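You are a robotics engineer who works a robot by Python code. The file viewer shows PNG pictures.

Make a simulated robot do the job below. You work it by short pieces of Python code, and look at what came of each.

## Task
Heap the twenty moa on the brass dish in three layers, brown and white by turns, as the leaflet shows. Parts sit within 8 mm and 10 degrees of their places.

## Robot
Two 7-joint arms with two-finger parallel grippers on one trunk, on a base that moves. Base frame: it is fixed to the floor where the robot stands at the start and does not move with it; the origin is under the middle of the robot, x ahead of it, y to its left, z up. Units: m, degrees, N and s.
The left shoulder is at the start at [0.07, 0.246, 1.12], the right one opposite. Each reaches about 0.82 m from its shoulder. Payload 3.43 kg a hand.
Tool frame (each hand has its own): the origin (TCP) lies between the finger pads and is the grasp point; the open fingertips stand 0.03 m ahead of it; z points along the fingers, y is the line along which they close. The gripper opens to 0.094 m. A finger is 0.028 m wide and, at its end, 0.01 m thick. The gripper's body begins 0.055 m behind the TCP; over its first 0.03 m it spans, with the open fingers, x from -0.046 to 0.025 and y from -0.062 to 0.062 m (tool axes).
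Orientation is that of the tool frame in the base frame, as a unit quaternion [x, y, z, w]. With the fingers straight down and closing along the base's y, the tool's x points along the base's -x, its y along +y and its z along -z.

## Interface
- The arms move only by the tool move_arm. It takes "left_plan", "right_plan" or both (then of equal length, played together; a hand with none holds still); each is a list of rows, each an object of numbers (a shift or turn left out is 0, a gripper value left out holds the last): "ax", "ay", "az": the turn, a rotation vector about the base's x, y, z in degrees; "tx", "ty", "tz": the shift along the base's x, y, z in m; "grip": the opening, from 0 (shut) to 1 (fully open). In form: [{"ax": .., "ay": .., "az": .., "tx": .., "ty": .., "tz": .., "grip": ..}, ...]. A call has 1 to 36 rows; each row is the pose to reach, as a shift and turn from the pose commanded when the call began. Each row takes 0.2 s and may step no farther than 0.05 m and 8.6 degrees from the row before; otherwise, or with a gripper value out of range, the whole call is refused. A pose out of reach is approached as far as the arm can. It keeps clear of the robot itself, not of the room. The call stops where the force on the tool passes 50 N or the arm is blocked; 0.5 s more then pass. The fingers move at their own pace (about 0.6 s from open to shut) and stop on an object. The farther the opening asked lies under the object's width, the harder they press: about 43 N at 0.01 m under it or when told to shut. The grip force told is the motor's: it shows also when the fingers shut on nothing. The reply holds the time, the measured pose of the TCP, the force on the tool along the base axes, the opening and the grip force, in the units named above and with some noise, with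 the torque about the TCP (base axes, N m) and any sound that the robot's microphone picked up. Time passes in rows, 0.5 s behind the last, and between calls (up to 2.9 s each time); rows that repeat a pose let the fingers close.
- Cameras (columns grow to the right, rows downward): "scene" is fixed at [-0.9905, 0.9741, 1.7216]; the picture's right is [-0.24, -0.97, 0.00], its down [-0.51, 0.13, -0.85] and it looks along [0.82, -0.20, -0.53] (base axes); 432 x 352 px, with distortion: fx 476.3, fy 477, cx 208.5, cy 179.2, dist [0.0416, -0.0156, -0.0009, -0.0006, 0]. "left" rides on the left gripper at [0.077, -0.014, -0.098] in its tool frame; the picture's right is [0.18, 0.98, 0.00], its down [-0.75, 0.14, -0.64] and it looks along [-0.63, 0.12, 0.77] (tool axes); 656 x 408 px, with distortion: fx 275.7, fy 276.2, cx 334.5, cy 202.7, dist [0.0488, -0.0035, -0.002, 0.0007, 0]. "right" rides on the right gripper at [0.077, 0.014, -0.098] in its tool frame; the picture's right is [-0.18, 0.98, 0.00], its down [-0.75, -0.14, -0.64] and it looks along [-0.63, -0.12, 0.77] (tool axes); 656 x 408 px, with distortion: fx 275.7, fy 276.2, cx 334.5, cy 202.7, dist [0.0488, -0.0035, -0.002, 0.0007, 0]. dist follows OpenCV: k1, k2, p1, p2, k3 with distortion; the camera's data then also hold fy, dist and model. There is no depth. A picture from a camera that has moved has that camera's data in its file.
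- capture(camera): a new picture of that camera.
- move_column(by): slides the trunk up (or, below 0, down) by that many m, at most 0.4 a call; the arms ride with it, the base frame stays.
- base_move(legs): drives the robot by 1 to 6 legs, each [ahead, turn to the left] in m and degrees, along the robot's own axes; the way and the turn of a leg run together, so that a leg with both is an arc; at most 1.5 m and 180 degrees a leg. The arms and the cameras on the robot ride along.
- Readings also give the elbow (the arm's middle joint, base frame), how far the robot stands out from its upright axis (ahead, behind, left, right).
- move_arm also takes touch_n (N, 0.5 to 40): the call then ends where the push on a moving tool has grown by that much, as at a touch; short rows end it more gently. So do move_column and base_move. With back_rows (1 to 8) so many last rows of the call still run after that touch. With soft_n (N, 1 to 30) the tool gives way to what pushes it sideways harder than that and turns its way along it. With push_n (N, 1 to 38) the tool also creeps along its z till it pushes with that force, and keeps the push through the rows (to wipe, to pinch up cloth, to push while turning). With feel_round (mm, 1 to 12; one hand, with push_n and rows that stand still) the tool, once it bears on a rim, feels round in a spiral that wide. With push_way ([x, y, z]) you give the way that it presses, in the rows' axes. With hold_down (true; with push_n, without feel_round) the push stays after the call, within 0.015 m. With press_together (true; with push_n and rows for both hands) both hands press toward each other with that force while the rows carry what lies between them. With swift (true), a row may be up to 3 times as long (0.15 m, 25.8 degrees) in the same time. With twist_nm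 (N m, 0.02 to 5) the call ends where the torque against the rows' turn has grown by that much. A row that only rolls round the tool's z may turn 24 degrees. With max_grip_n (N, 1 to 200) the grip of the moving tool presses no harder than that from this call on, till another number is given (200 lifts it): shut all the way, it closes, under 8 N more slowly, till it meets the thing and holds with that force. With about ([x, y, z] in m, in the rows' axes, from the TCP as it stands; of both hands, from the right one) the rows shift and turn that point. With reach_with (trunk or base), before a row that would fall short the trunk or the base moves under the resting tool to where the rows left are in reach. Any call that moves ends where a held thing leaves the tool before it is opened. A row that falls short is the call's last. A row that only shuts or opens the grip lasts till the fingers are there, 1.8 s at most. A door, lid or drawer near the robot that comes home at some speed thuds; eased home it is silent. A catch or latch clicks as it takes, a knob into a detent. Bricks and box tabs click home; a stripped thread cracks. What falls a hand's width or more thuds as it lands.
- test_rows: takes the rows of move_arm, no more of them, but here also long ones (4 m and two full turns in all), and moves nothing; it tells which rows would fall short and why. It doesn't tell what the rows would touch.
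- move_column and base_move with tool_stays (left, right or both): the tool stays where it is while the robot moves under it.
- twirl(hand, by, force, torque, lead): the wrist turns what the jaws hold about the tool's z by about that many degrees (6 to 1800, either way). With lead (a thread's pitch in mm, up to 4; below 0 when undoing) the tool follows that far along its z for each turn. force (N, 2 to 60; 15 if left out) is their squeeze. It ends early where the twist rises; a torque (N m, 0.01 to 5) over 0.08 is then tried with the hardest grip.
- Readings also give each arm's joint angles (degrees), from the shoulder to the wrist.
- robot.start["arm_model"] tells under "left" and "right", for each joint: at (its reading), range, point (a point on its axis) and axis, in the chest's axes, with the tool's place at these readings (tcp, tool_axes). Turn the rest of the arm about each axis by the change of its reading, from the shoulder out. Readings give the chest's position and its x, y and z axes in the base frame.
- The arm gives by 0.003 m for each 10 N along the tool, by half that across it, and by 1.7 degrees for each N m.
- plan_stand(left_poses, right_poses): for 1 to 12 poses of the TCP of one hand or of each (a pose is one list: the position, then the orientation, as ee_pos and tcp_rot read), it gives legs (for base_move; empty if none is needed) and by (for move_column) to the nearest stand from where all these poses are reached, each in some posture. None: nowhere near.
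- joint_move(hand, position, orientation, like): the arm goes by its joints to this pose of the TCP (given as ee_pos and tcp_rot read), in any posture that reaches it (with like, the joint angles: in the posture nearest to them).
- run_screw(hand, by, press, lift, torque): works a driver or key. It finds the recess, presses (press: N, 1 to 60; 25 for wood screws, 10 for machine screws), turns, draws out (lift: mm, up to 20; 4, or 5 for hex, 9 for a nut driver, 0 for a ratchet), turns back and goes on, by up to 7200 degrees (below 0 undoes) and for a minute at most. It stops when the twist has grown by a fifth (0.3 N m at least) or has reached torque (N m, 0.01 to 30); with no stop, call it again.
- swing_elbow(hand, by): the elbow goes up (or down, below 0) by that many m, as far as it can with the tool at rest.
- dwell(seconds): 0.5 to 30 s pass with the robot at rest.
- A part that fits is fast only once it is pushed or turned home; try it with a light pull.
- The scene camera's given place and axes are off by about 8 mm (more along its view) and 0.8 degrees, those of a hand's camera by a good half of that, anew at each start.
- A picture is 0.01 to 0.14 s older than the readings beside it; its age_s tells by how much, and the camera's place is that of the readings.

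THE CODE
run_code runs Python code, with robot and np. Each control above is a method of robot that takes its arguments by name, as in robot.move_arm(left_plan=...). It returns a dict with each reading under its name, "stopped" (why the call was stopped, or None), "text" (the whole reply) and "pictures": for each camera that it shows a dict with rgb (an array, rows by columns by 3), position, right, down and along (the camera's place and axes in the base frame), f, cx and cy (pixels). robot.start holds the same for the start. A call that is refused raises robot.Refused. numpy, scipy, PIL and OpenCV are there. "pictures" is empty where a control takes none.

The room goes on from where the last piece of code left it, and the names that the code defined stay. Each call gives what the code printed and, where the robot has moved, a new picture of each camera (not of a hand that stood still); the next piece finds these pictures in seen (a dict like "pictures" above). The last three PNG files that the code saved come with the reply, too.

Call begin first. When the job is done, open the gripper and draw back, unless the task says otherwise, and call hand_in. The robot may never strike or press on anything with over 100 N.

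Request:
begin()

```text
The code runs in /workdir/runs/start0.
time_s: 0.0
left_ee_pos: [0.3603, 0.4698, 1.1083]
left_tcp_rot: [0.0, 1.0, 0.0, 0.0]
left_ft_force: [-0.2, 1.7, 0.1]
left_moment: [0.0, -0.01, 0.01]
left_grip_width: 0.0937
left_gripper_force: 0.1
left_joint angles: [169.6, -6.5, -44.3, 110.3, 35.5, -79.5, -25.9]
left_elbow: [0.1454, 0.232, 1.4001]
right_ee_pos: [0.3569, 0.0315, 1.0234]
right_tcp_rot: [-0.002, 1.0, 0.0, 0.0]
right_ft_force: [-0.6, 0.1, 0.7]
right_moment: [0.03, 0.02, 0.0]
right_grip_width: 0.0941
right_gripper_force: 0.1
right_joint angles: [160.4, -4.2, 47.8, 109.5, 3.1, -64.3, 72.6]
right_elbow: [0.1844, -0.2033, 1.3842]
trunk travel left (down, up): [-0.7, 0.14]
robot x, y, heading: [-0.0016, -0.0026, -0.2]
stands out: [0.416, 0.272, 0.531, 0.31]
chest position: [0.0006, -0.0007, 1.1191]
chest axes: [[1.0, 0.0, -0.0001], [0.0, 1.0, -0.0001], [0.0001, 0.0001, 1.0]]
at 0 s; pictures: scene, right, left
```

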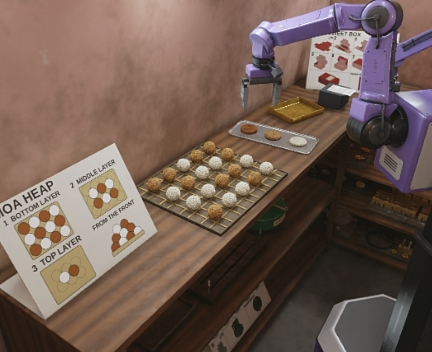

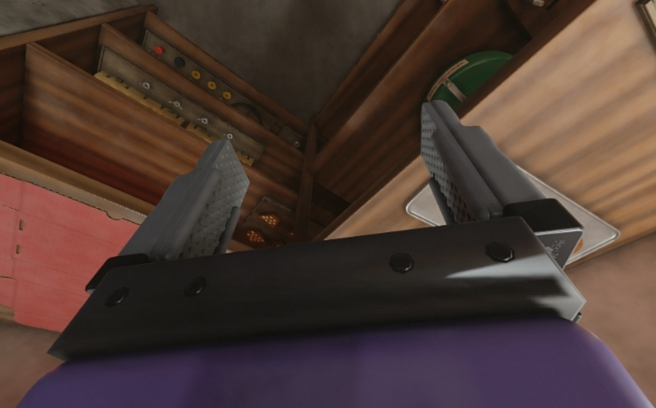

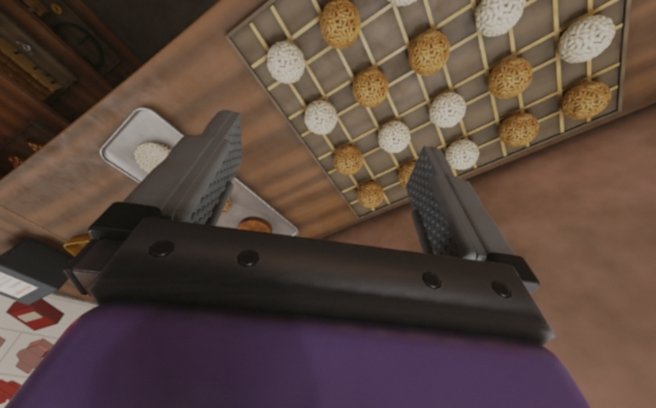

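```python
from PIL import Image
import cv2, json
print(robot.start.keys())
print(json.dumps(robot.start['arm_model'], default=lambda o: np.asarray(o).tolist()))
P=robot.start['pictures']
for k,v in P.items():
    print(k,{a:b for a,b in v.items() if a!='rgb'})
def up(img,box,s,name):
    x0,y0,x1,y1=box
    im=Image.fromarray(img[y0:y1,x0:x1]).resize(((x1-x0)*s,(y1-y0)*s),Image.LANCZOS); im.save(name)
up(P['scene']['rgb'],(0,130,170,330),6,'a.png')
up(P['scene']['rgb'],(0,0,432,352),3,'b.png')
up(P['scene']['rgb'],(220,60,380,170),7,'c.png')
```

```text
dict_keys(['stopped', 'text', 'time_s', 'left_ee_pos', 'left_tcp_rot', 'left_ft_force', 'left_moment', 'left_grip_width', 'left_gripper_force', 'left_joint angles', 'left_elbow', 'right_ee_pos', 'right_tcp_rot', 'right_ft_force', 'right_moment', 'right_grip_width', 'right_gripper_force', 'right_joint angles', 'right_elbow', 'trunk travel left (down, up)', 'robot x, y, heading', 'stands out', 'chest position', 'chest axes', 'pictures', 'arm_model'])
{"left": {"at": [169.6, -6.53, -44.28, 110.28, 35.51, -79.47, -25.89], "range": [[-66.0, 170.0], [-23.0, 147.0], [-147.0, 147.0], [2.0, 144.0], [-164.0, 164.0], [-164.0, 164.0], [-172.0, 172.0]], "point": [[0.0699, 0.1769, 0.0001], [0.0699, 0.2461, 0.0001], [0.0855, 0.2362, 0.085], [0.1431, 0.2337, 0.2815], [0.221, 0.3115, 0.2668], [0.3601, 0.4685, 0.1789], [0.3602, 0.4685, 0.1239]], "axis": [[0.0, -1.0, -0.0001], [-0.9836, 0.0, 0.1804], [-0.1792, 0.1138, -0.9772], [-0.672, 0.7113, 0.2061], [-0.6119, -0.6901, 0.3865], [0.3774, -0.7794, 0.5002], [-0.0007, -0.0003, 1.0]], "slides": [false, false, false, false, false, false, false], "tcp": [0.3603, 0.4686, -0.0111], "tool_axes": [[-1.0, 0.0004, -0.0007], [0.0004, 1.0, 0.0003], [0.0007, 0.0003, -1.0]]}, "right": {"at": [160.39, -4.24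, 47.8, 109.55, 3.12, -64.26, 72.57], "range": [[-66.0, 170.0], [-23.0, 147.0], [-147.0, 147.0], [2.0, 144.0], [-164.0, 164.0], [-164.0, 164.0], [-172.0, 172.0]], "point": [[0.0699, -0.1772, 0.0], [0.0699, -0.2464, 0.0], [0.099, -0.24, 0.0816], [0.185, -0.2032, 0.2638], [0.2504, -0.1219, 0.2258], [0.3567, 0.0308, 0.0949], [0.3567, 0.0309, 0.0399]], "axis": [[0.0, -1.0, -0.0001], [0.942, 0.0, -0.3356], [0.3346, 0.0738, 0.9395], [-0.7145, 0.6698, 0.2019], [0.467, 0.6716, -0.5752], [0.8268, -0.2582, -0.4997], [0.0007, 0.0004, -1.0]], "slides": [false, false, false, false, false, false, false], "tcp": [0.3568, 0.0309, -0.0951], "tool_axes": [[-1.0, -0.0011, -0.0007], [-0.0011, 1.0, 0.0004], [0.0007, 0.0004, -1.0]]}}
scene {'position': array([-0.9905,  0.9741,  1.7216]), 'right': array([-0.2378, -0.9713,  0.    ]), 'down': array([-0.5133,  0.1256, -0.849 ]), 'along': array([ 0.8246, -0.2018, -0.5284]), 'f': 476.3, 'cx': 208.5, 'cy': 179.2, 'fy': 477.0, 'dist': array([ 0.0416, -0.0156, -0.0009, -0.0006,  0.    ]), 'model': 'radial', 'age_s': 0.063}
right {'position': array([0.28  , 0.0464, 1.1223]), 'right': array([1.839e-01, 9.829e-01, 3.000e-04]), 'down': array([ 0.7529, -0.141 ,  0.6428]), 'along': array([ 0.6318, -0.118 , -0.766 ]), 'f': 275.7, 'cx': 334.5, 'cy': 202.7, 'fy': 276.2, 'dist': array([ 0.0488, -0.0035, -0.002 ,  0.0007,  0.    ]), 'model': 'radial', 'age_s': 0.043}
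left {'position': array([0.2842, 0.4537, 1.2069]), 'right': array([-0.1839,  0.983 , -0.0012]), 'down': array([0.7535, 0.1417, 0.642 ]), 'along': array([ 0.6312,  0.1171, -0.7667]), 'f': 275.7, 'cx': 334.5, 'cy': 202.7, 'fy': 276.2, 'dist': array([ 0.0488, -0.0035, -0.002 ,  0.0007,  0.    ]), 'model': 'radial', 'age_s': 0.02}
at 0 s; pictures: a.png, b.png, c.png
```

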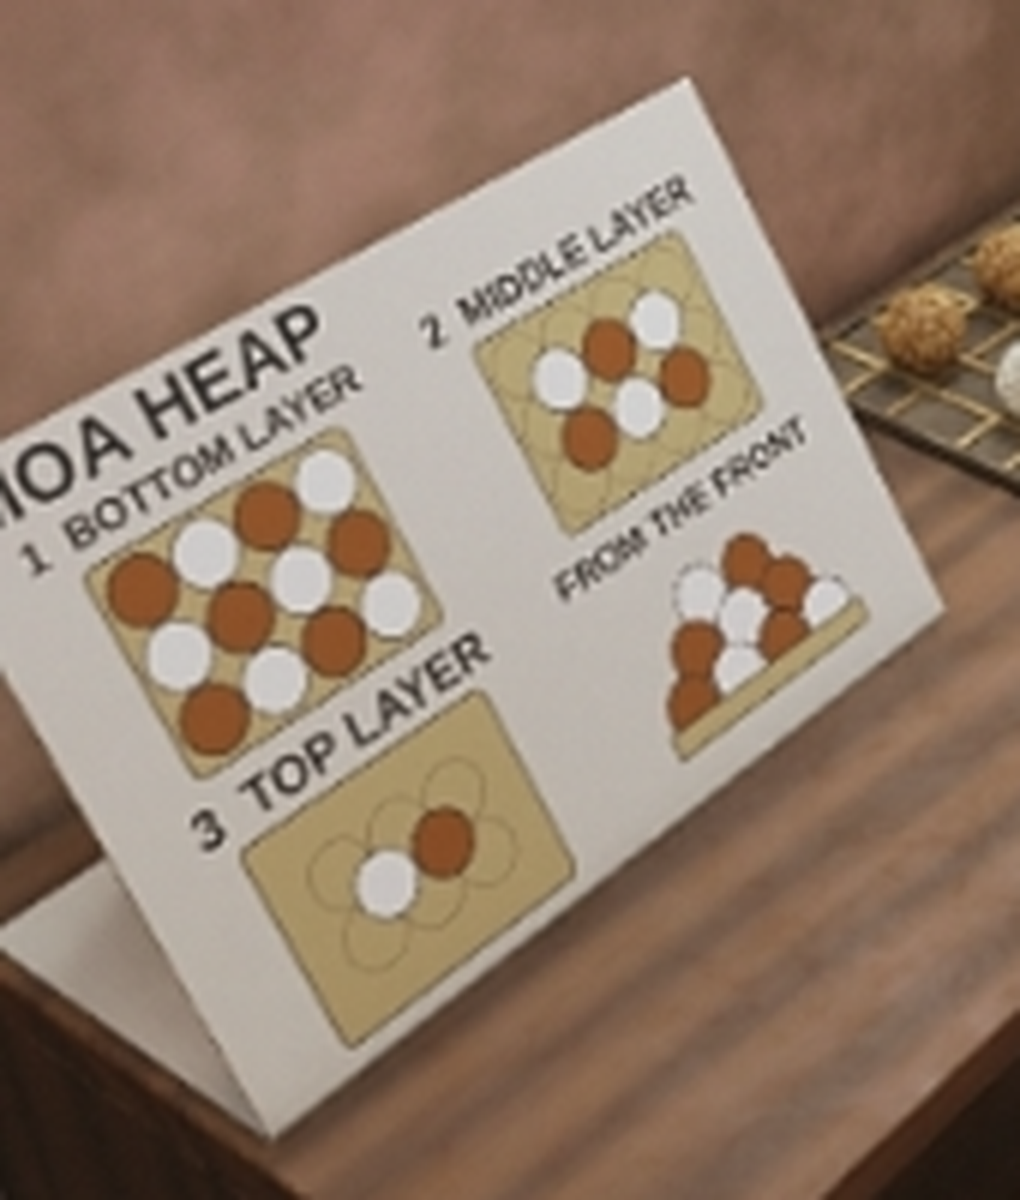

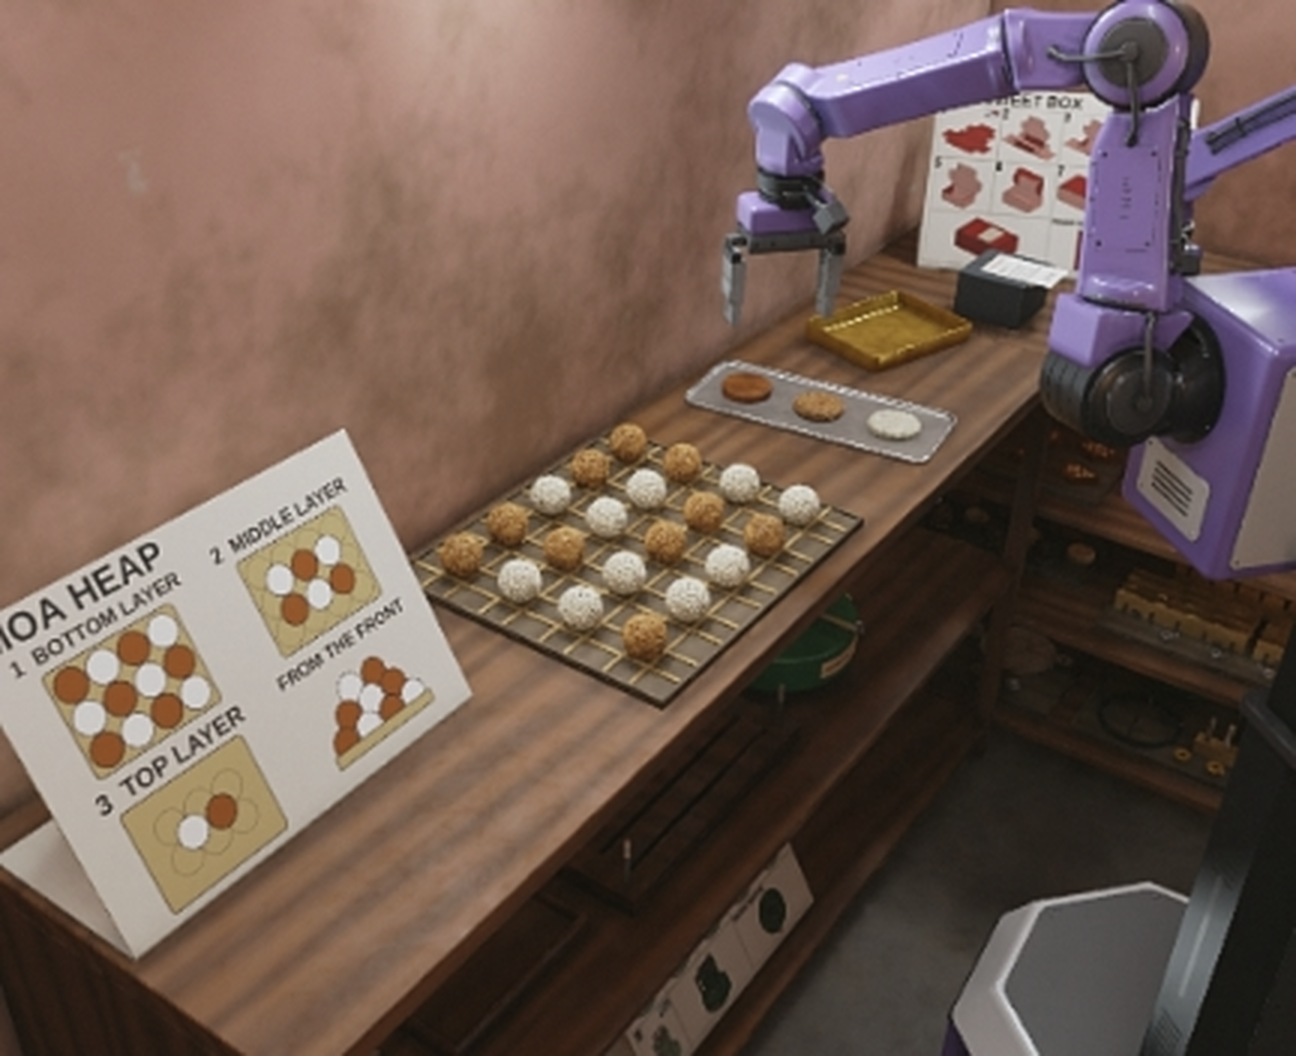

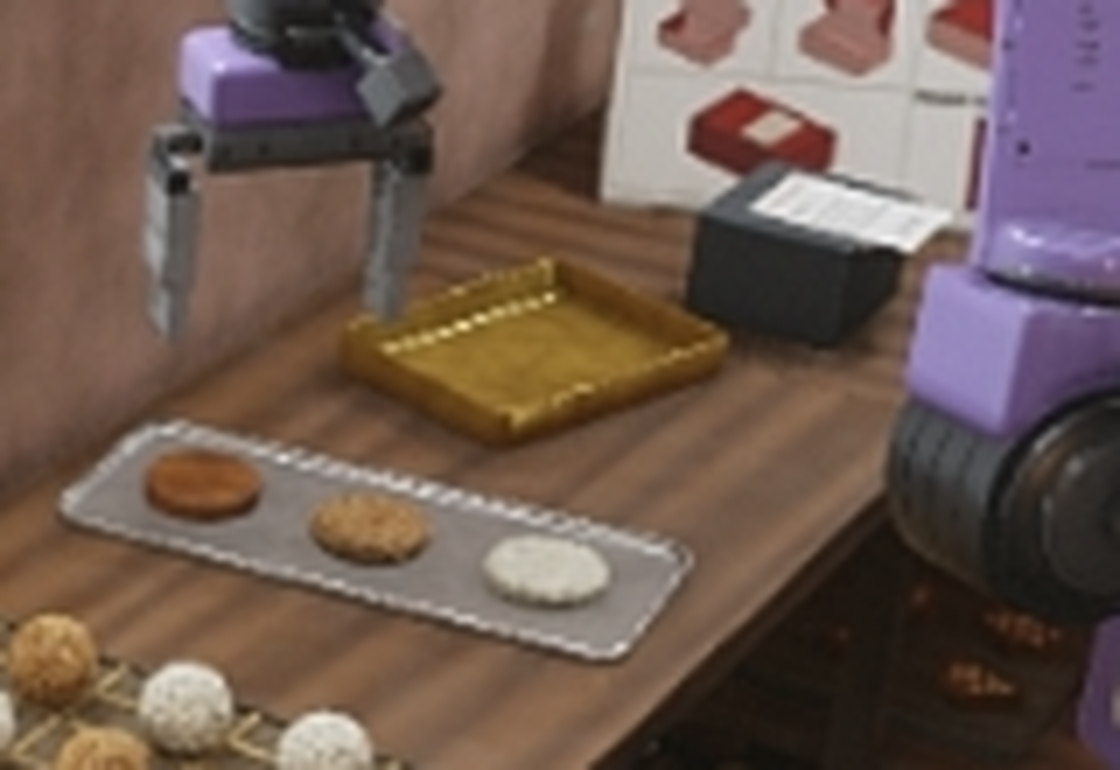

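```python
def ray(c,u,v):
    K=np.array([[c['f'],0,c['cx']],[0,c.get('fy',c['f']),c['cy']],[0,0,1]])
    p=cv2.undistortPoints(np.array([[[u,v]]],float),K,np.array(c['dist'],float))[0,0]
    d=p[0]*np.array(c['right'])+p[1]*np.array(c['down'])+np.array(c['along'])
    return np.array(c['position'],float),d/np.linalg.norm(d)
def proj(c,X):
    X=np.atleast_2d(X)-c['position']
    R=np.array([c['right'],c['down'],c['along']])
    K=np.array([[c['f'],0,c['cx']],[0,c.get('fy',c['f']),c['cy']],[0,0,1]])
    return cv2.projectPoints((X@R.T).astype(float),np.zeros(3),np.zeros(3),K,np.array(c['dist'],float))[0][:,0]
def tri(rs):
    A=np.zeros((3,3));b=np.zeros(3)
    for o,d in rs:
        M=np.eye(3)-np.outer(d,d);A+=M;b+=M@o
    X=np.linalg.solve(A,b)
    return X,[np.linalg.norm(np.cross(X-o,d)) for o,d in rs]
def onz(c,u,v,z):
    o,d=ray(c,u,v);return o+d*(z-o[2])/d[2]
S=P['scene'];L=P['left']
for s,l in [((799/3,504/3),(286,62)),((739/3,483/3),(320,117)),((682/3,462/3),(347,159)),((628/3,442/3),(370,194)),((763/3,535/3),(340,23)),((461/3,554/3),(586,101))]:
    print(tri([ray(S,*s),ray(L,*l)]))
```

```text
(array([0.37799468, 0.42020678, 0.8586593 ]), [np.float64(0.0067900156245592775), np.float64(0.006790015624559311)])
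(array([0.43760537, 0.47159615, 0.85817761]), [np.float64(0.011213387265918891), np.float64(0.011213387265918827)])
(array([0.49830374, 0.52328296, 0.85661138]), [np.float64(0.015618801063007672), np.float64(0.01561880106300765)])
(array([0.56244811, 0.57639642, 0.85349   ]), [np.float64(0.01806366652662777), np.float64(0.018063666526627786)])
(array([0.33327682, 0.47654536, 0.84934558]), [np.float64(0.00966121812300655), np.float64(0.009661218123006576)])
(array([0.37178354, 0.81973419, 0.83779932]), [np.float64(0.01818682456984868), np.float64(0.018186824569848797)])
at 0 s; pictures: none, as the robot has not moved
```

```python
for n,p in dict(rack1=(665/3,705/3),rack2=(863/3,520/3),rack3=(410/3,556/3),dishL=(220+345/7,60+365/7),dishN=(220+505/7,60+445/7),dishR=(220+725/7,60+365/7),dishF=(220+555/7,60+290/7),
  edge1=(330/3,1050/3),edge2=(1040/3,400/3),wall1=(420/3,540/3),wall2=(880/3,255/3),leafR=(470/3,695/3),leafL=(135/3,957/3),printer=(220+830/7,60+345/7),tray1=(220+600/7,60+660/7),tray2=(220+60/7,60+510/7)).items():
    print(n,onz(S,*p,0.825).round(3))
for p in [(228,35),(360,219),(620,112)]: print(onz(L,*p,0.825).round(3))
print(robot.start['text'])
```

```text
rack1 [0.092 0.668 0.825]
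rack2 [0.379 0.343 0.825]
rack3 [0.429 0.885 0.825]
dishL [0.907 0.222 0.825]
dishN [0.768 0.167 0.825]
dishR [ 0.847 -0.019  0.825]
dishF [0.991 0.04  0.825]
edge1 [-0.245  1.02   0.825]
edge2 [ 0.624 -0.018  0.825]
wall1 [0.461 0.869 0.825]
wall2 [ 1.202 -0.016  0.825]
leafR [0.155 0.855 0.825]
leafL [-0.116  1.165  0.825]
printer [ 0.86  -0.1    0.825]
tray1 [0.496 0.222 0.825]
tray2 [0.747 0.462 0.825]
[0.369 0.341 0.825]
[0.629 0.567 0.825]
[0.37  0.865 0.825]
time_s: 0.0
left_ee_pos: [0.3603, 0.4698, 1.1083]
left_tcp_rot: [0.0, 1.0, 0.0, 0.0]
left_ft_force: [-0.2, 1.7, 0.1]
left_moment: [0.0, -0.01, 0.01]
left_grip_width: 0.0937
left_gripper_force: 0.1
left_joint angles: [169.6, -6.5, -44.3, 110.3, 35.5, -79.5, -25.9]
left_elbow: [0.1454, 0.232, 1.4001]
right_ee_pos: [0.3569, 0.0315, 1.0234]
right_tcp_rot: [-0.002, 1.0, 0.0, 0.0]
right_ft_force: [-0.6, 0.1, 0.7]
right_moment: [0.03, 0.02, 0.0]
right_grip_width: 0.0941
right_gripper_force: 0.1
right_joint angles: [160.4, -4.2, 47.8, 109.5, 3.1, -64.3, 72.6]
right_elbow: [0.1844, -0.2033, 1.3842]
trunk travel left (down, up): [-0.7, 0.14]
robot x, y, heading: [-0.0016, -0.0026, -0.2]
stands out: [0.416, 0.272, 0.531, 0.31]
chest position: [0.0006, -0.0007, 1.1191]
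chest axes: [[1.0, 0.0, -0.0001], [0.0, 1.0, -0.0001], [0.0001, 0.0001, 1.0]]
at 0 s; pictures: none, as the robot has not moved
```

```python
from scipy.spatial.transform import Rotation as Rot, Slerp
ST=dict(robot.start)
def upd(r):
    global ST
    ST=r
    if r.get('stopped'): print('STOPPED:',r['stopped'])
    return r
def pose(h):
    return np.array(ST[h+'_ee_pos'],float),Rot.from_quat(ST[h+'_tcp_rot'])
R0=Rot.from_quat([0,1,0,0])
def ori(yaw,tilt=0,roll=0):
    # yaw: heading that the camera looks to; tilt: fingers swing toward that heading
    return Rot.from_euler('z',yaw,degrees=True)*Rot.from_euler('y',-tilt,degrees=True)*Rot.from_euler('x',roll,degrees=True)*R0
def mkrows(h,wps,step=0.04,ang=7.5,start=None):
    p0,r0=start if start is not None else pose(h)
    rows=[];pc,rc=p0,r0
    for w in wps:
        p=np.array(w[0],float) if w[0] is not None else pc
        r=w[1] if len(w)>1 and w[1] is not None else rc
        g=w[2] if len(w)>2 else None
        st=w[3] if len(w)>3 else step
        rv=(r*rc.inv()).as_rotvec()
        n=max(1,int(np.ceil(np.linalg.norm(p-pc)/st)),int(np.ceil(np.degrees(np.linalg.norm(rv))/ang)))
        for i in range(1,n+1):
            pi=pc+(p-pc)*i/n; ri=Rot.from_rotvec(rv*i/n)*rc
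            d=pi-p0;a=np.degrees((ri*r0.inv()).as_rotvec())
            row=dict(tx=float(d[0]),ty=float(d[1]),tz=float(d[2]),ax=float(a[0]),ay=float(a[1]),az=float(a[2]))
            if g is not None: row['grip']=float(g)
            rows.append(row)
        pc,rc=p,r
    return rows
def go(h,wps,step=0.04,ang=7.5,**kw):
    rows=mkrows(h,wps,step,ang)
    assert len(rows)<=36,len(rows)
    return upd(robot.move_arm(**{h+'_plan':rows},**kw))
def test(h,wps):
    rows=mkrows(h,wps,10,1000)
    r=robot.test_rows(**{h+'_plan':rows}); print(r['text']); return r
def show(h):
    p,r=pose(h);print(h,p,'ypr',(r*R0.inv()).as_euler('ZYX',degrees=True).round(1),'F',ST[h+'_ft_force'],'w',ST[h+'_grip_width'],ST[h+'_gripper_force'],ST[h+'_joint angles'])
test('right',[([0.66,0.06,1.10],ori(0,15))])
```

```text
right hand would fall short: row 1 (row 1: the arm would meet the robot's body; short by 0.031 m and 2.0 degrees; the last pose is in reach with the trunk moved by 0.1 m; with reach_with the robot looks for a place from which the rows are in reach)
at 0 s; pictures: scene
```

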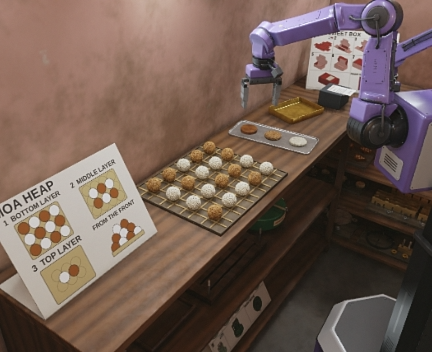

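```python
r=test('right',[([0.62,-0.04,1.10],ori(15,15))])
if 'short' not in r['text']:
    go('right',[([0.62,-0.04,1.10],ori(15,15))]);show('right')
```

```text
every row is in reach
right [ 0.6218 -0.0381  1.1035] ypr [ 14.7 -14.8  -0.1] F [-0.2, -0.5, 0.6] w 0.0941 0.1 [135.2, 0.0, 39.2, 61.7, -9.3, -80.0, 43.6]
at 2 s; pictures: scene, right
```

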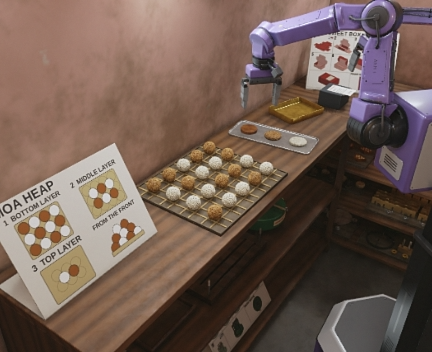

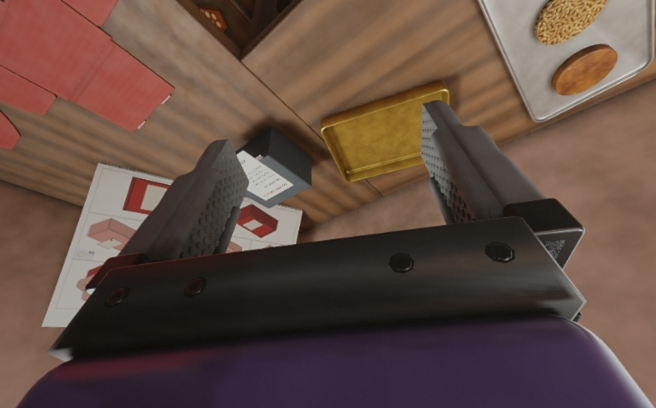

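```python
V={}
V['r1']=seen['right']
for i in range(5):
    r=upd(robot.dwell(seconds=0.5)); print(r['right_ee_pos'],r['right_tcp_rot'],r['left_ee_pos'],r['robot x, y, heading'],r['chest position'])
r=robot.capture(camera='right');print(r.keys()); V['r1b']=r['pictures']['right']
print({a:b for a,b in V['r1b'].items() if a!='rgb'})
r=test('right',[([0.70,-0.02,1.02],ori(25,30))])
if 'short' not in r['text']:
    r=go('right',[([0.70,-0.02,1.02],ori(25,30))]);show('right');print(r['pictures'].keys())
```

```text
[0.6216, -0.0383, 1.1033] [-0.127, 0.983, 0.016, 0.129] [0.3605, 0.4699, 1.1081] [-0.0016, -0.0026, -0.2] [0.0007, -0.0008, 1.1188]
[0.6216, -0.0382, 1.1034] [-0.127, 0.983, 0.017, 0.13] [0.3605, 0.4699, 1.1081] [-0.0016, -0.0026, -0.2] [0.0007, -0.0008, 1.1188]
[0.6216, -0.0382, 1.1034] [-0.127, 0.983, 0.017, 0.13] [0.3605, 0.4699, 1.1081] [-0.0016, -0.0026, -0.2] [0.0007, -0.0008, 1.1188]
[0.6215, -0.0381, 1.1034] [-0.127, 0.983, 0.017, 0.13] [0.3604, 0.4699, 1.1081] [-0.0016, -0.0026, -0.2] [0.0007, -0.0008, 1.1188]
[0.6215, -0.0381, 1.1034] [-0.127, 0.983, 0.017, 0.13] [0.3604, 0.4699, 1.1081] [-0.0016, -0.0026, -0.2] [0.0007, -0.0008, 1.1188]
dict_keys(['stopped', 'text', 'taken', 'pictures'])
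{'position': array([ 0.5224, -0.0485,  1.1769]), 'right': array([-0.0767,  0.9959,  0.0486]), 'down': array([0.579 , 0.0047, 0.8154]), 'along': array([ 0.8117,  0.0907, -0.5769]), 'f': 275.7, 'cx': 334.5, 'cy': 202.7, 'fy': 276.2, 'dist': array([ 0.0488, -0.0035, -0.002 ,  0.0007,  0.    ]), 'model': 'radial', 'age_s': 0.034}
every row is in reach
right [ 0.6988 -0.0207  1.0176] ypr [ 25.3 -29.7   0.2] F [-0.3, 0.3, -0.2] w 0.0941 0.0 [121.6, -0.6, 37.8, 56.7, -24.1, -51.7, 23.7]
dict_keys([])
at 6 s; pictures: scene, right
```

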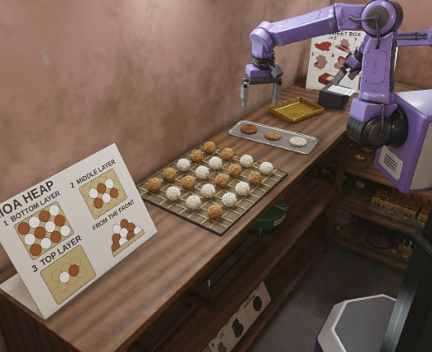

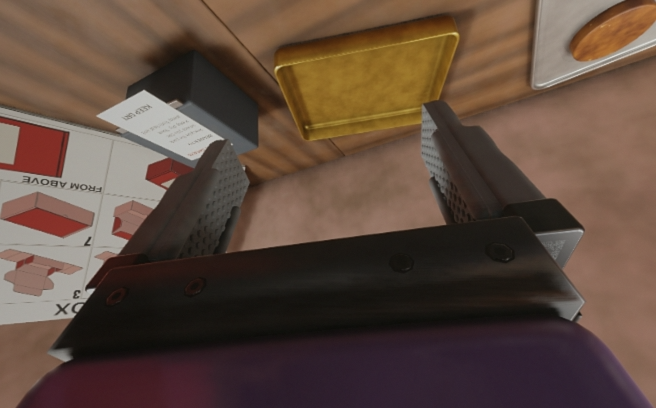

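```python
V['r2']=seen['right']
up(V['r1']['rgb'],(220,30,480,210),4,'a.png')
up(V['r2']['rgb'],(240,0,500,180),4,'b.png')
```

```text
at 6 s; pictures: a.png, b.png
```

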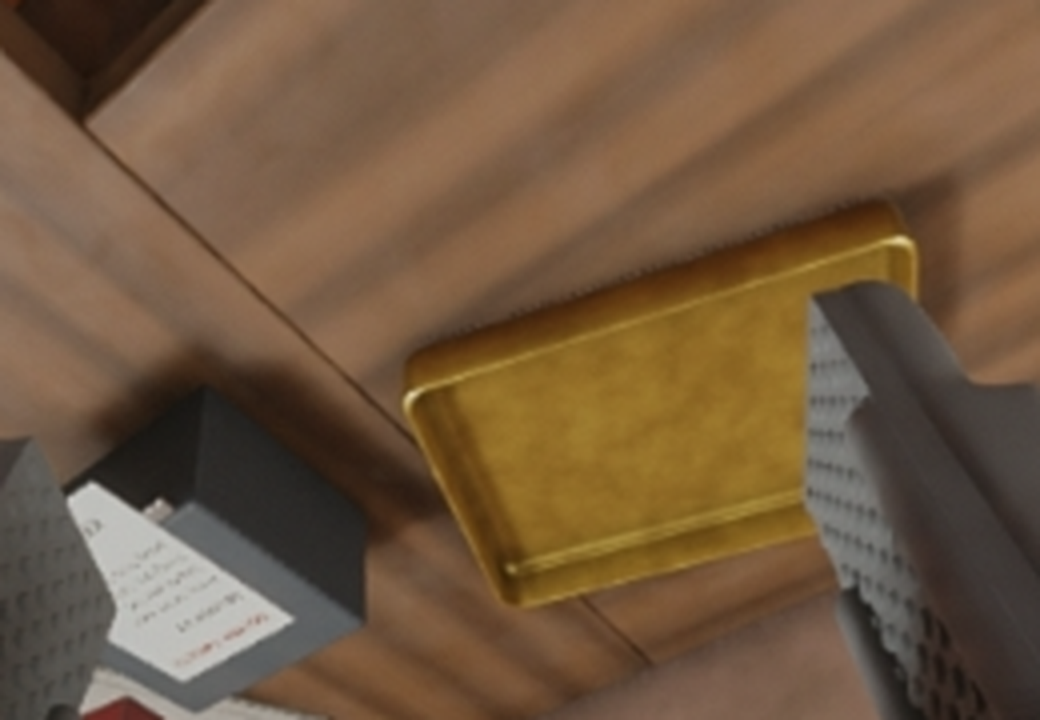

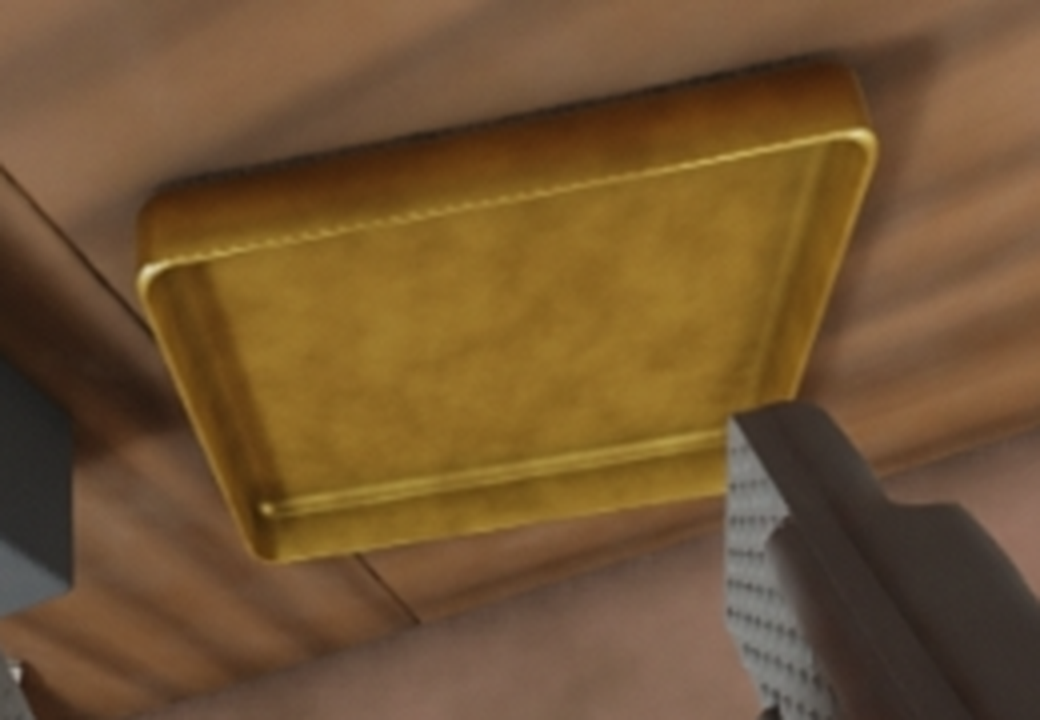

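```python
def a1(x,y): return ray(V['r1'],220+x/4-.5,30+y/4-.5)
def a2(x,y): return ray(V['r2'],240+x/4-.5,0+y/4-.5)
for n,p,q in [('near right',(408,400),(146,272)),('near left',(905,241),(865,135)),('far right',(513,604),(265,561)),('seam wall',(654,664),(418,624)),('floor corner',(512,570),(266,511)),('printer',(365,622),(73,590))]:
    X,e=tri([a1(*p),a2(*q)]);print(n,X.round(4),np.round(e,4))
for z in (0.82,0.83):
  print([onz(V['r1'],*p,z).round(3) for p in [(242,61),(303,0),(180,0),(540,123),(656,82)]])
```

```text
near right [ 0.8336 -0.029   0.8049] [0.0012 0.0012]
near left [0.7679 0.1673 0.7838] [0.0014 0.0014]
far right [0.9618 0.0295 0.8087] [0.0024 0.0024]
seam wall [1.0747 0.1367 0.7625] [0.0028 0.0028]
floor corner [0.9641 0.0316 0.783 ] [0.0021 0.0021]
printer [ 0.9135 -0.0469  0.8602] [0.0013 0.0013]
[array([ 0.717, -0.134,  0.82 ]), array([ 0.647, -0.055,  0.82 ]), array([ 0.657, -0.185,  0.82 ]), array([0.798, 0.328, 0.82 ]), array([0.727, 0.444, 0.82 ])]
[array([ 0.712, -0.131,  0.83 ]), array([ 0.644, -0.055,  0.83 ]), array([ 0.654, -0.181,  0.83 ]), array([0.791, 0.317, 0.83 ]), array([0.721, 0.43 , 0.83 ])]
at 6 s; pictures: none, as the robot has not moved
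```

```python
for z in (0.15,0.2,0.25,0.3,0.35):
    print(z,[onz(S,*p,z).round(3)[:2] for p in [(383,294),(335,304),(317,338)]])
def q(r): return [float(x) for x in r.as_quat()]
poses=[list(p)+q(ori(y)) for p,y in [((0.375,0.41,0.85),40),((0.565,0.57,0.85),40),((0.37,0.81,0.85),70),((0.17,0.66,0.85),70),((0.80,0.16,0.85),20),((0.85,0.0,0.85),20),((0.94,0.04,0.85),20),((0.89,0.19,0.85),20),((0.87,0.1,1.0),20)]]
r=robot.plan_stand(left_poses=poses);print(r['text'])
r=robot.plan_stand(left_poses=poses[4:]);print(r['text'])
r=robot.plan_stand(right_poses=poses[4:]);print(r['text'])
r=robot.plan_stand(left_poses=poses[:4],right_poses=poses[4:]);print(r['text'])
```

```text
0.15 [array([ 0.331, -0.155]), array([0.326, 0.081]), array([0.175, 0.236])]
0.2 [array([ 0.289, -0.119]), array([0.284, 0.11 ]), array([0.138, 0.259])]
0.25 [array([ 0.247, -0.083]), array([0.242, 0.138]), array([0.101, 0.283])]
0.3 [array([ 0.205, -0.047]), array([0.2  , 0.166]), array([0.064, 0.306])]
0.35 [array([ 0.163, -0.011]), array([0.159, 0.195]), array([0.027, 0.33 ])]
legs: None
by: None
legs: [[0.0, -26.6], [0.3354, 0.0], [0.0, 11.6]]
by: 0.0
legs: [[0.225, 0.0], [0.0, 60.0]]
by: 0.0
legs: None
by: None
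at 6 s; pictures: scene
```

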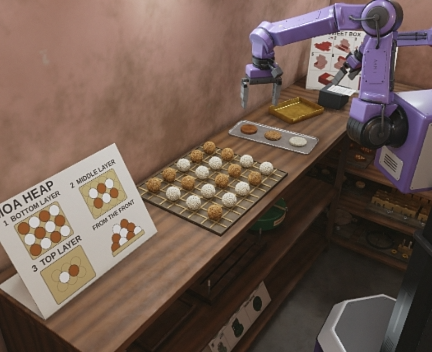

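```python
wp=[([0.55,-0.1,1.14],ori(10,10)),([0.36,-0.24,1.14],ori(0,0))]
r=test('right',wp)
if 'short' not in r['text']:
    r=go('right',wp);show('right');print(r['stands out'],r['right_elbow'])
```

```text
every row is in reach
right [ 0.3611 -0.242   1.1393] ypr [ 0.  -0.6  0. ] F [0.8, -0.5, 0.0] w 0.0941 0.0 [170.6, 56.0, 40.4, 122.0, -10.2, -113.3, 85.7]
[0.416, 0.272, 0.531, 0.555] [0.1216, -0.4782, 1.294]
at 9 s; pictures: scene, right
```

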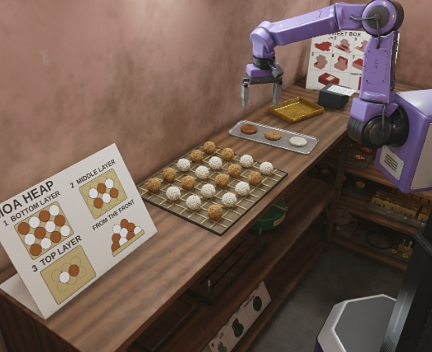

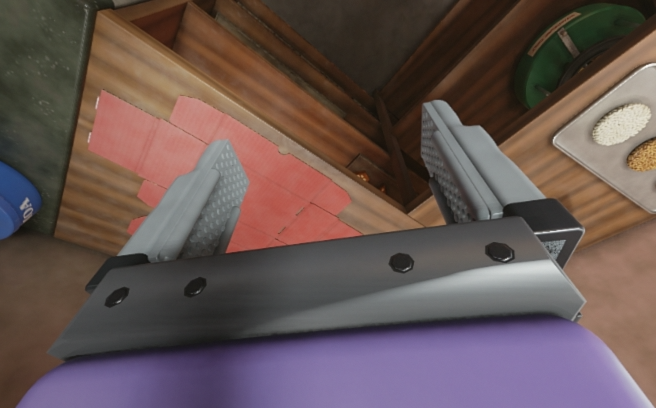

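```python
V['r3']=seen['right']
wp=[([0.33,-0.34,1.14],ori(-100,25))]
r=test('right',wp)
if 'short' not in r['text']:
    r=go('right',wp);show('right');print(r['stands out'],r['right_elbow'])
```

```text
right hand would fall short: row 1 (row 1: joint 1, 7 at its end (1 is at the shoulder); short by 0.034 m and 34.0 degrees; another posture of the arm reaches the last pose; with reach_with the robot looks for a place from which the rows are in reach)
at 9 s; pictures: scene
```

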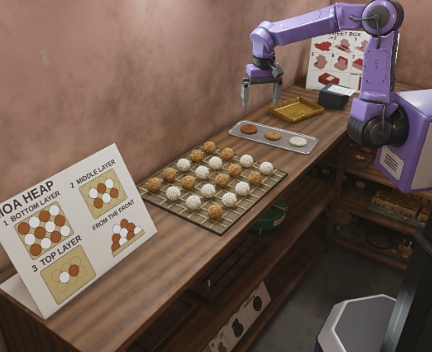

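```python
wp=[([0.40,-0.34,1.12],ori(-55,25))]
r=test('right',wp)
if 'short' not in r['text']:
    r=go('right',wp);show('right');print(r['stands out'],r['right_elbow'])
```

```text
every row is in reach
right [ 0.3987 -0.3388  1.122 ] ypr [-55.2 -24.6  -0.3] F [0.4, 0.2, -0.7] w 0.0941 0.0 [162.3, 69.8, 46.3, 126.7, -33.9, -132.2, 149.0]
[0.46, 0.272, 0.531, 0.586] [0.1259, -0.5089, 1.2253]
at 11 s; pictures: scene, right
```

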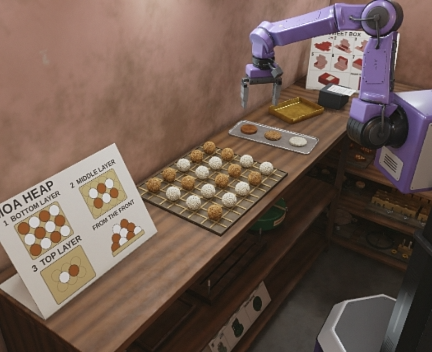

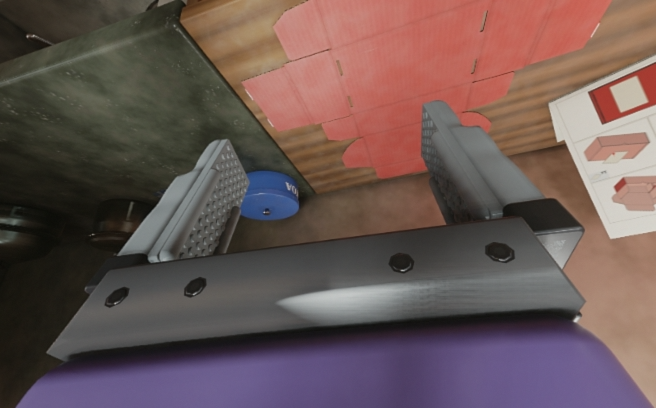

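```python
wp=[([0.38,-0.08,1.08],ori(0,0))]
r=test('right',wp)
if 'short' not in r['text']:
    r=go('right',wp);show('right');print(r['stands out'],r['right_elbow'])
    r=upd(robot.base_move(legs=[[0,-50]]));print(r['text'])
```

```text
every row is in reach
right [ 0.3821 -0.0793  1.0789] ypr [-0.1  0.2 -0.1] F [-0.2, 0.2, -0.4] w 0.0941 0.1 [131.4, 36.1, 74.0, 115.8, -23.8, -103.2, 105.9]
[0.437, 0.272, 0.531, 0.462] [0.2616, -0.393, 1.2804]
time_s: 16.3
left_ee_pos: [0.5915, 0.0189, 1.1082]
left_tcp_rot: [0.427, 0.904, 0.0, 0.0]
left_ft_force: [0.8, 0.2, 0.4]
left_moment: [0.01, -0.01, -0.02]
left_grip_width: 0.0937
left_gripper_force: 0.0
left_joint angles: [169.6, -6.5, -44.3, 110.2, 35.5, -79.5, -25.8]
left_elbow: [0.2716, 0.0372, 1.3991]
right_ee_pos: [0.1811, -0.3459, 1.0776]
right_tcp_rot: [0.428, 0.904, 0.0, -0.001]
right_ft_force: [-0.3, 0.8, 0.6]
right_moment: [-0.01, -0.01, -0.04]
right_grip_width: 0.0941
right_gripper_force: 0.0
right_joint angles: [131.4, 36.2, 74.0, 115.9, -24.0, -103.0, 105.8]
right_elbow: [-0.1361, -0.4567, 1.2796]
trunk travel left (down, up): [-0.7, 0.14]
robot x, y, heading: [0.0002, 0.0006, -50.8]
stands out: [0.437, 0.272, 0.531, 0.463]
chest position: [0.0016, -0.0009, 1.1198]
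chest axes: [[0.6356, -0.7721, -0.0001], [0.7721, 0.6356, -0.0006], [0.0005, 0.0003, 1.0]]
at 16 s; pictures: scene, right, left
```

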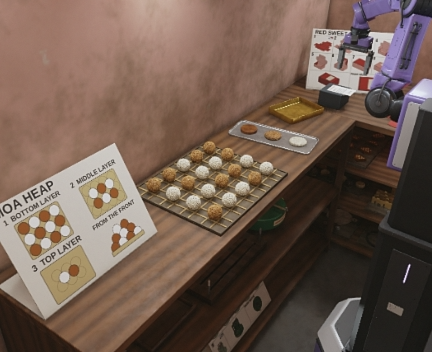

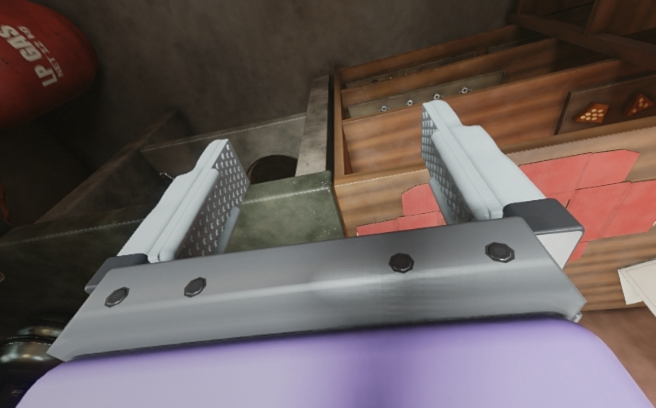

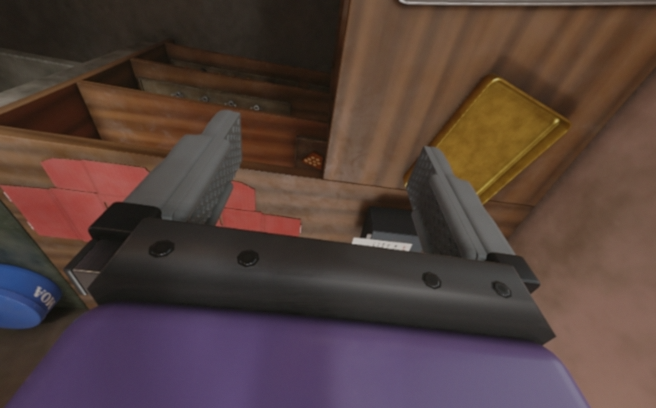

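```python
V['l0']=P['left'];V['l1']=seen['left']
X,e=tri([ray(V['l1'],324,179),ray(V['r1'],242,61),ray(V['r3'],407,214)]);print('corner',X,e)
X,e=tri([ray(V['l1'],492,77),a1(905,241),a2(865,135)]);print('dish NL',X,e)
X,e=tri([ray(V['l1'],531,208),a1(654,664),a2(418,624)]);print('seam',X,e)
zt=0.78
E=[onz(V['l1'],324,179,zt),onz(V['l1'],351,0,zt),onz(V['l0'],0,180,zt),onz(V['l0'],219,0,zt)]
print(np.round(E,3))
AM=robot.start['arm_model']
def fk(h,qd):
    m=AM[h];T=np.eye(4)
    pts=[]
    for i in range(7):
        ax=np.array(m['axis'][i]);p=np.array(m['point'][i])
        pts.append(T[:3,:3]@p+T[:3,3])
        R=Rot.from_rotvec(ax/np.linalg.norm(ax)*np.radians(qd[i]-m['at'][i])).as_matrix()
        M=np.eye(4);M[:3,:3]=R;M[:3,3]=p-R@p;T=T@M
    return T[:3,:3]@np.array(m['tcp'])+T[:3,3],T[:3,:3]@np.array(m['tool_axes']).T,pts
p,R,pts=fk('left',ST['left_joint angles']);C=np.array(ST['chest axes']).T
print(C@p+ST['chest position'],ST['left_ee_pos'])
print([np.linalg.norm(pts[i+1]-pts[i]).round(3) for i in range(6)])
print(max(np.linalg.norm(fk('left',[90,0,0,e,0,0,0])[2][5]-fk('left',[90,0,0,e,0,0,0])[2][1]) for e in range(2,144,2)))
```

```text
corner [ 0.75063456 -0.14429899  0.76311383] [np.float64(0.0047654822774894166), np.float64(0.004015263488580209), np.float64(0.0033437449659183753)]
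dish NL [0.76365891 0.16255567 0.79061865] [np.float64(0.0004034689372537188), np.float64(0.0017580196439127694), np.float64(0.0014520924167905683)]
seam [1.08106567 0.13741253 0.76176699] [np.float64(0.0062882560680406225), np.float64(0.005736775904265374), np.float64(0.0017616878340295295)]
[[ 0.747 -0.137  0.78 ]
 [ 0.569  0.065  0.78 ]
 [ 0.696 -0.083  0.78 ]
 [ 0.344  0.32   0.78 ]]
[0.59275378 0.01882804 1.10872954] [0.5915, 0.0189, 1.1082]
[np.float64(0.069), np.float64(0.087), np.float64(0.205), np.float64(0.111), np.float64(0.227), np.float64(0.055)]
0.6267927153068511
at 16 s; pictures: none, as the robot has not moved
```

```python
r=upd(robot.base_move(legs=[[0,45.8],[0.19,0],[0,-43.7]]));print(r['text'])
PS=np.radians(-48.7);FW=np.array([np.cos(PS),np.sin(PS),0]);NN=np.array([-np.sin(PS),np.cos(PS),0])
b=np.array(r['robot x, y, heading'][:2]+[0]);print(b@FW,b@NN)
```

```text
time_s: 22.3
left_ee_pos: [0.7784, 0.0075, 1.1087]
left_tcp_rot: [0.421, 0.907, 0.0, 0.001]
left_ft_force: [-0.6, -0.3, -0.4]
left_moment: [0.01, 0.01, -0.04]
left_grip_width: 0.0937
left_gripper_force: 0.1
left_joint angles: [169.6, -6.5, -44.2, 110.2, 35.4, -79.5, -25.7]
left_elbow: [0.4586, 0.023, 1.4004]
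right_ee_pos: [0.3745, -0.3628, 1.0782]
right_tcp_rot: [0.422, 0.907, 0.002, -0.001]
right_ft_force: [1.0, 0.2, 0.7]
right_moment: [0.01, 0.02, -0.03]
right_grip_width: 0.0941
right_gripper_force: 0.0
right_joint angles: [131.5, 36.2, 73.8, 115.9, -24.0, -102.9, 105.7]
right_elbow: [0.0548, -0.4739, 1.2811]
trunk travel left (down, up): [-0.7, 0.14]
robot x, y, heading: [0.1875, -0.0194, -49.9]
stands out: [0.437, 0.272, 0.53, 0.464]
chest position: [0.1885, -0.0184, 1.1203]
chest axes: [[0.6452, -0.764, -0.0001], [0.764, 0.6452, 0.0003], [-0.0002, -0.0003, 1.0]]
0.13832483693264377 0.12805799267346615
at 22 s; pictures: scene, right, left
```

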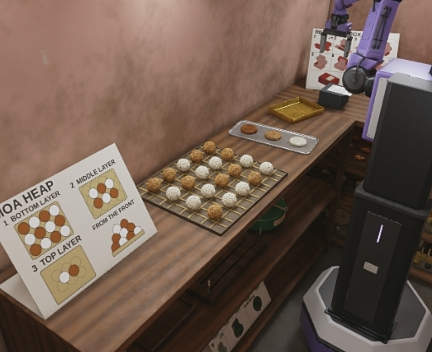

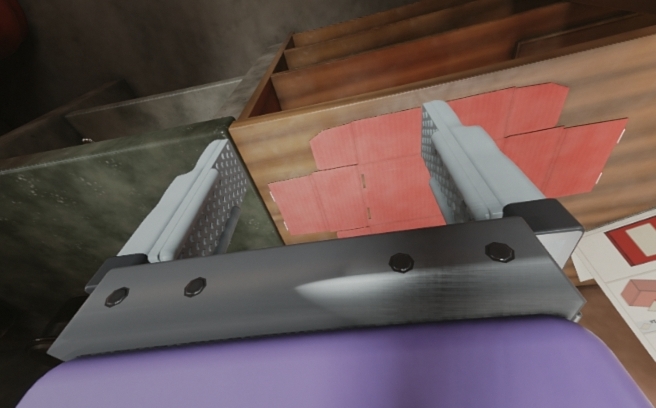

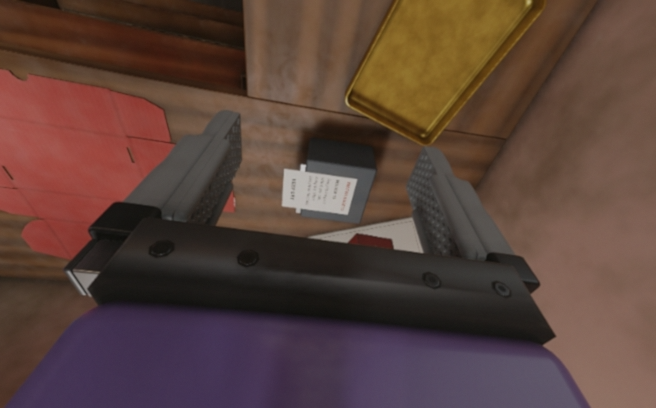

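```python
V['l2']=seen['left']
D=np.array([0.865,0.10,0.78])
def vpose(C,yaw,z,back=0.02,tilt=0):
    d=np.array([np.cos(np.radians(yaw)),np.sin(np.radians(yaw)),0])
    return (np.array([C[0],C[1],z])-back*d,ori(yaw,tilt))
for y in (-150,-110,-70,-30,20,70,110):
    print(y);r=test('left',[vpose(D,y,0.95)])
```

```text
-150
every row is in reach
-110
every row is in reach
-70
every row is in reach
-30
every row is in reach
20
every row is in reach
70
every row is in reach
110
every row is in reach
at 22 s; pictures: scene
```

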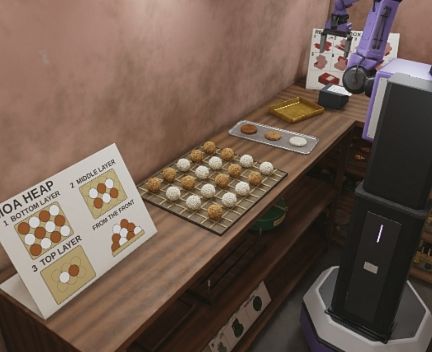

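```python
CAL=[]
def snap(h='left',wait=0.5):
    if wait: upd(robot.dwell(seconds=wait))
    c=robot.capture(camera=h)['pictures'][h]
    c=dict(c);c['tcp']=pose(h);c['w']=ST[h+'_grip_width'];c['q']=ST[h+'_joint angles']
    return c
def sheet(cs,name,box=(0,0,656,260),cols=2,s=1):
    ims=[Image.fromarray(c['rgb'][box[1]:box[3],box[0]:box[2]]).resize((int((box[2]-box[0])*s),int((box[3]-box[1])*s)),Image.LANCZOS) for c in cs]
    w,h=ims[0].size;rows=(len(ims)+cols-1)//cols
    o=Image.new('RGB',(w*cols,h*rows))
    for i,m in enumerate(ims): o.paste(m,((i%cols)*w,(i//cols)*h))
    o.save(name)
for y,z in [(-70,0.98),(-115,0.95),(-70,0.92),(-25,0.96),(20,0.93),(65,0.96),(110,0.94),(20,1.02)]:
    t=vpose(D,y,z)
    go('left',[t]);c=snap();CAL.append(c);print((c['tcp'][0]-t[0]).round(4),c['q'],ST['chest position'])
sheet(CAL,'a.png')
```

```text
[ 0.0035  0.0005 -0.0003] [150.9, 14.8, -56.2, 101.2, 37.1, -61.3, -72.4] [0.1887, -0.0182, 1.1206]
[-0.0022  0.0007  0.    ] [154.6, 23.2, -50.6, 99.1, 22.9, -55.8, -110.0] [0.1889, -0.0181, 1.1205]
[-0.0015  0.0006  0.    ] [146.2, 19.2, -52.9, 102.8, 36.9, -51.9, -77.3] [0.1892, -0.0181, 1.1194]
[ 0.001  -0.0001  0.0004] [143.9, 9.1, -58.1, 105.4, 49.6, -60.6, -35.7] [0.1891, -0.0181, 1.1198]
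[ 0.0011 -0.0022 -0.0008] [134.8, 6.3, -57.9, 105.7, 61.1, -60.8, 4.5] [0.1881, -0.0183, 1.1203]
[-0.0012  0.0003  0.0002] [132.4, 1.7, -62.3, 103.8, 67.8, -69.3, 50.9] [0.1886, -0.0189, 1.1203]
[0.0014 0.0033 0.0003] [126.3, 3.8, -63.2, 99.0, 73.2, -71.6, 95.6] [0.1886, -0.0195, 1.1191]
[-0.0012 -0.0006  0.0002] [142.7, 0.8, -63.8, 103.6, 58.4, -74.4, 13.0] [0.1889, -0.0191, 1.12]
at 42 s; pictures: scene, left, a.png
```

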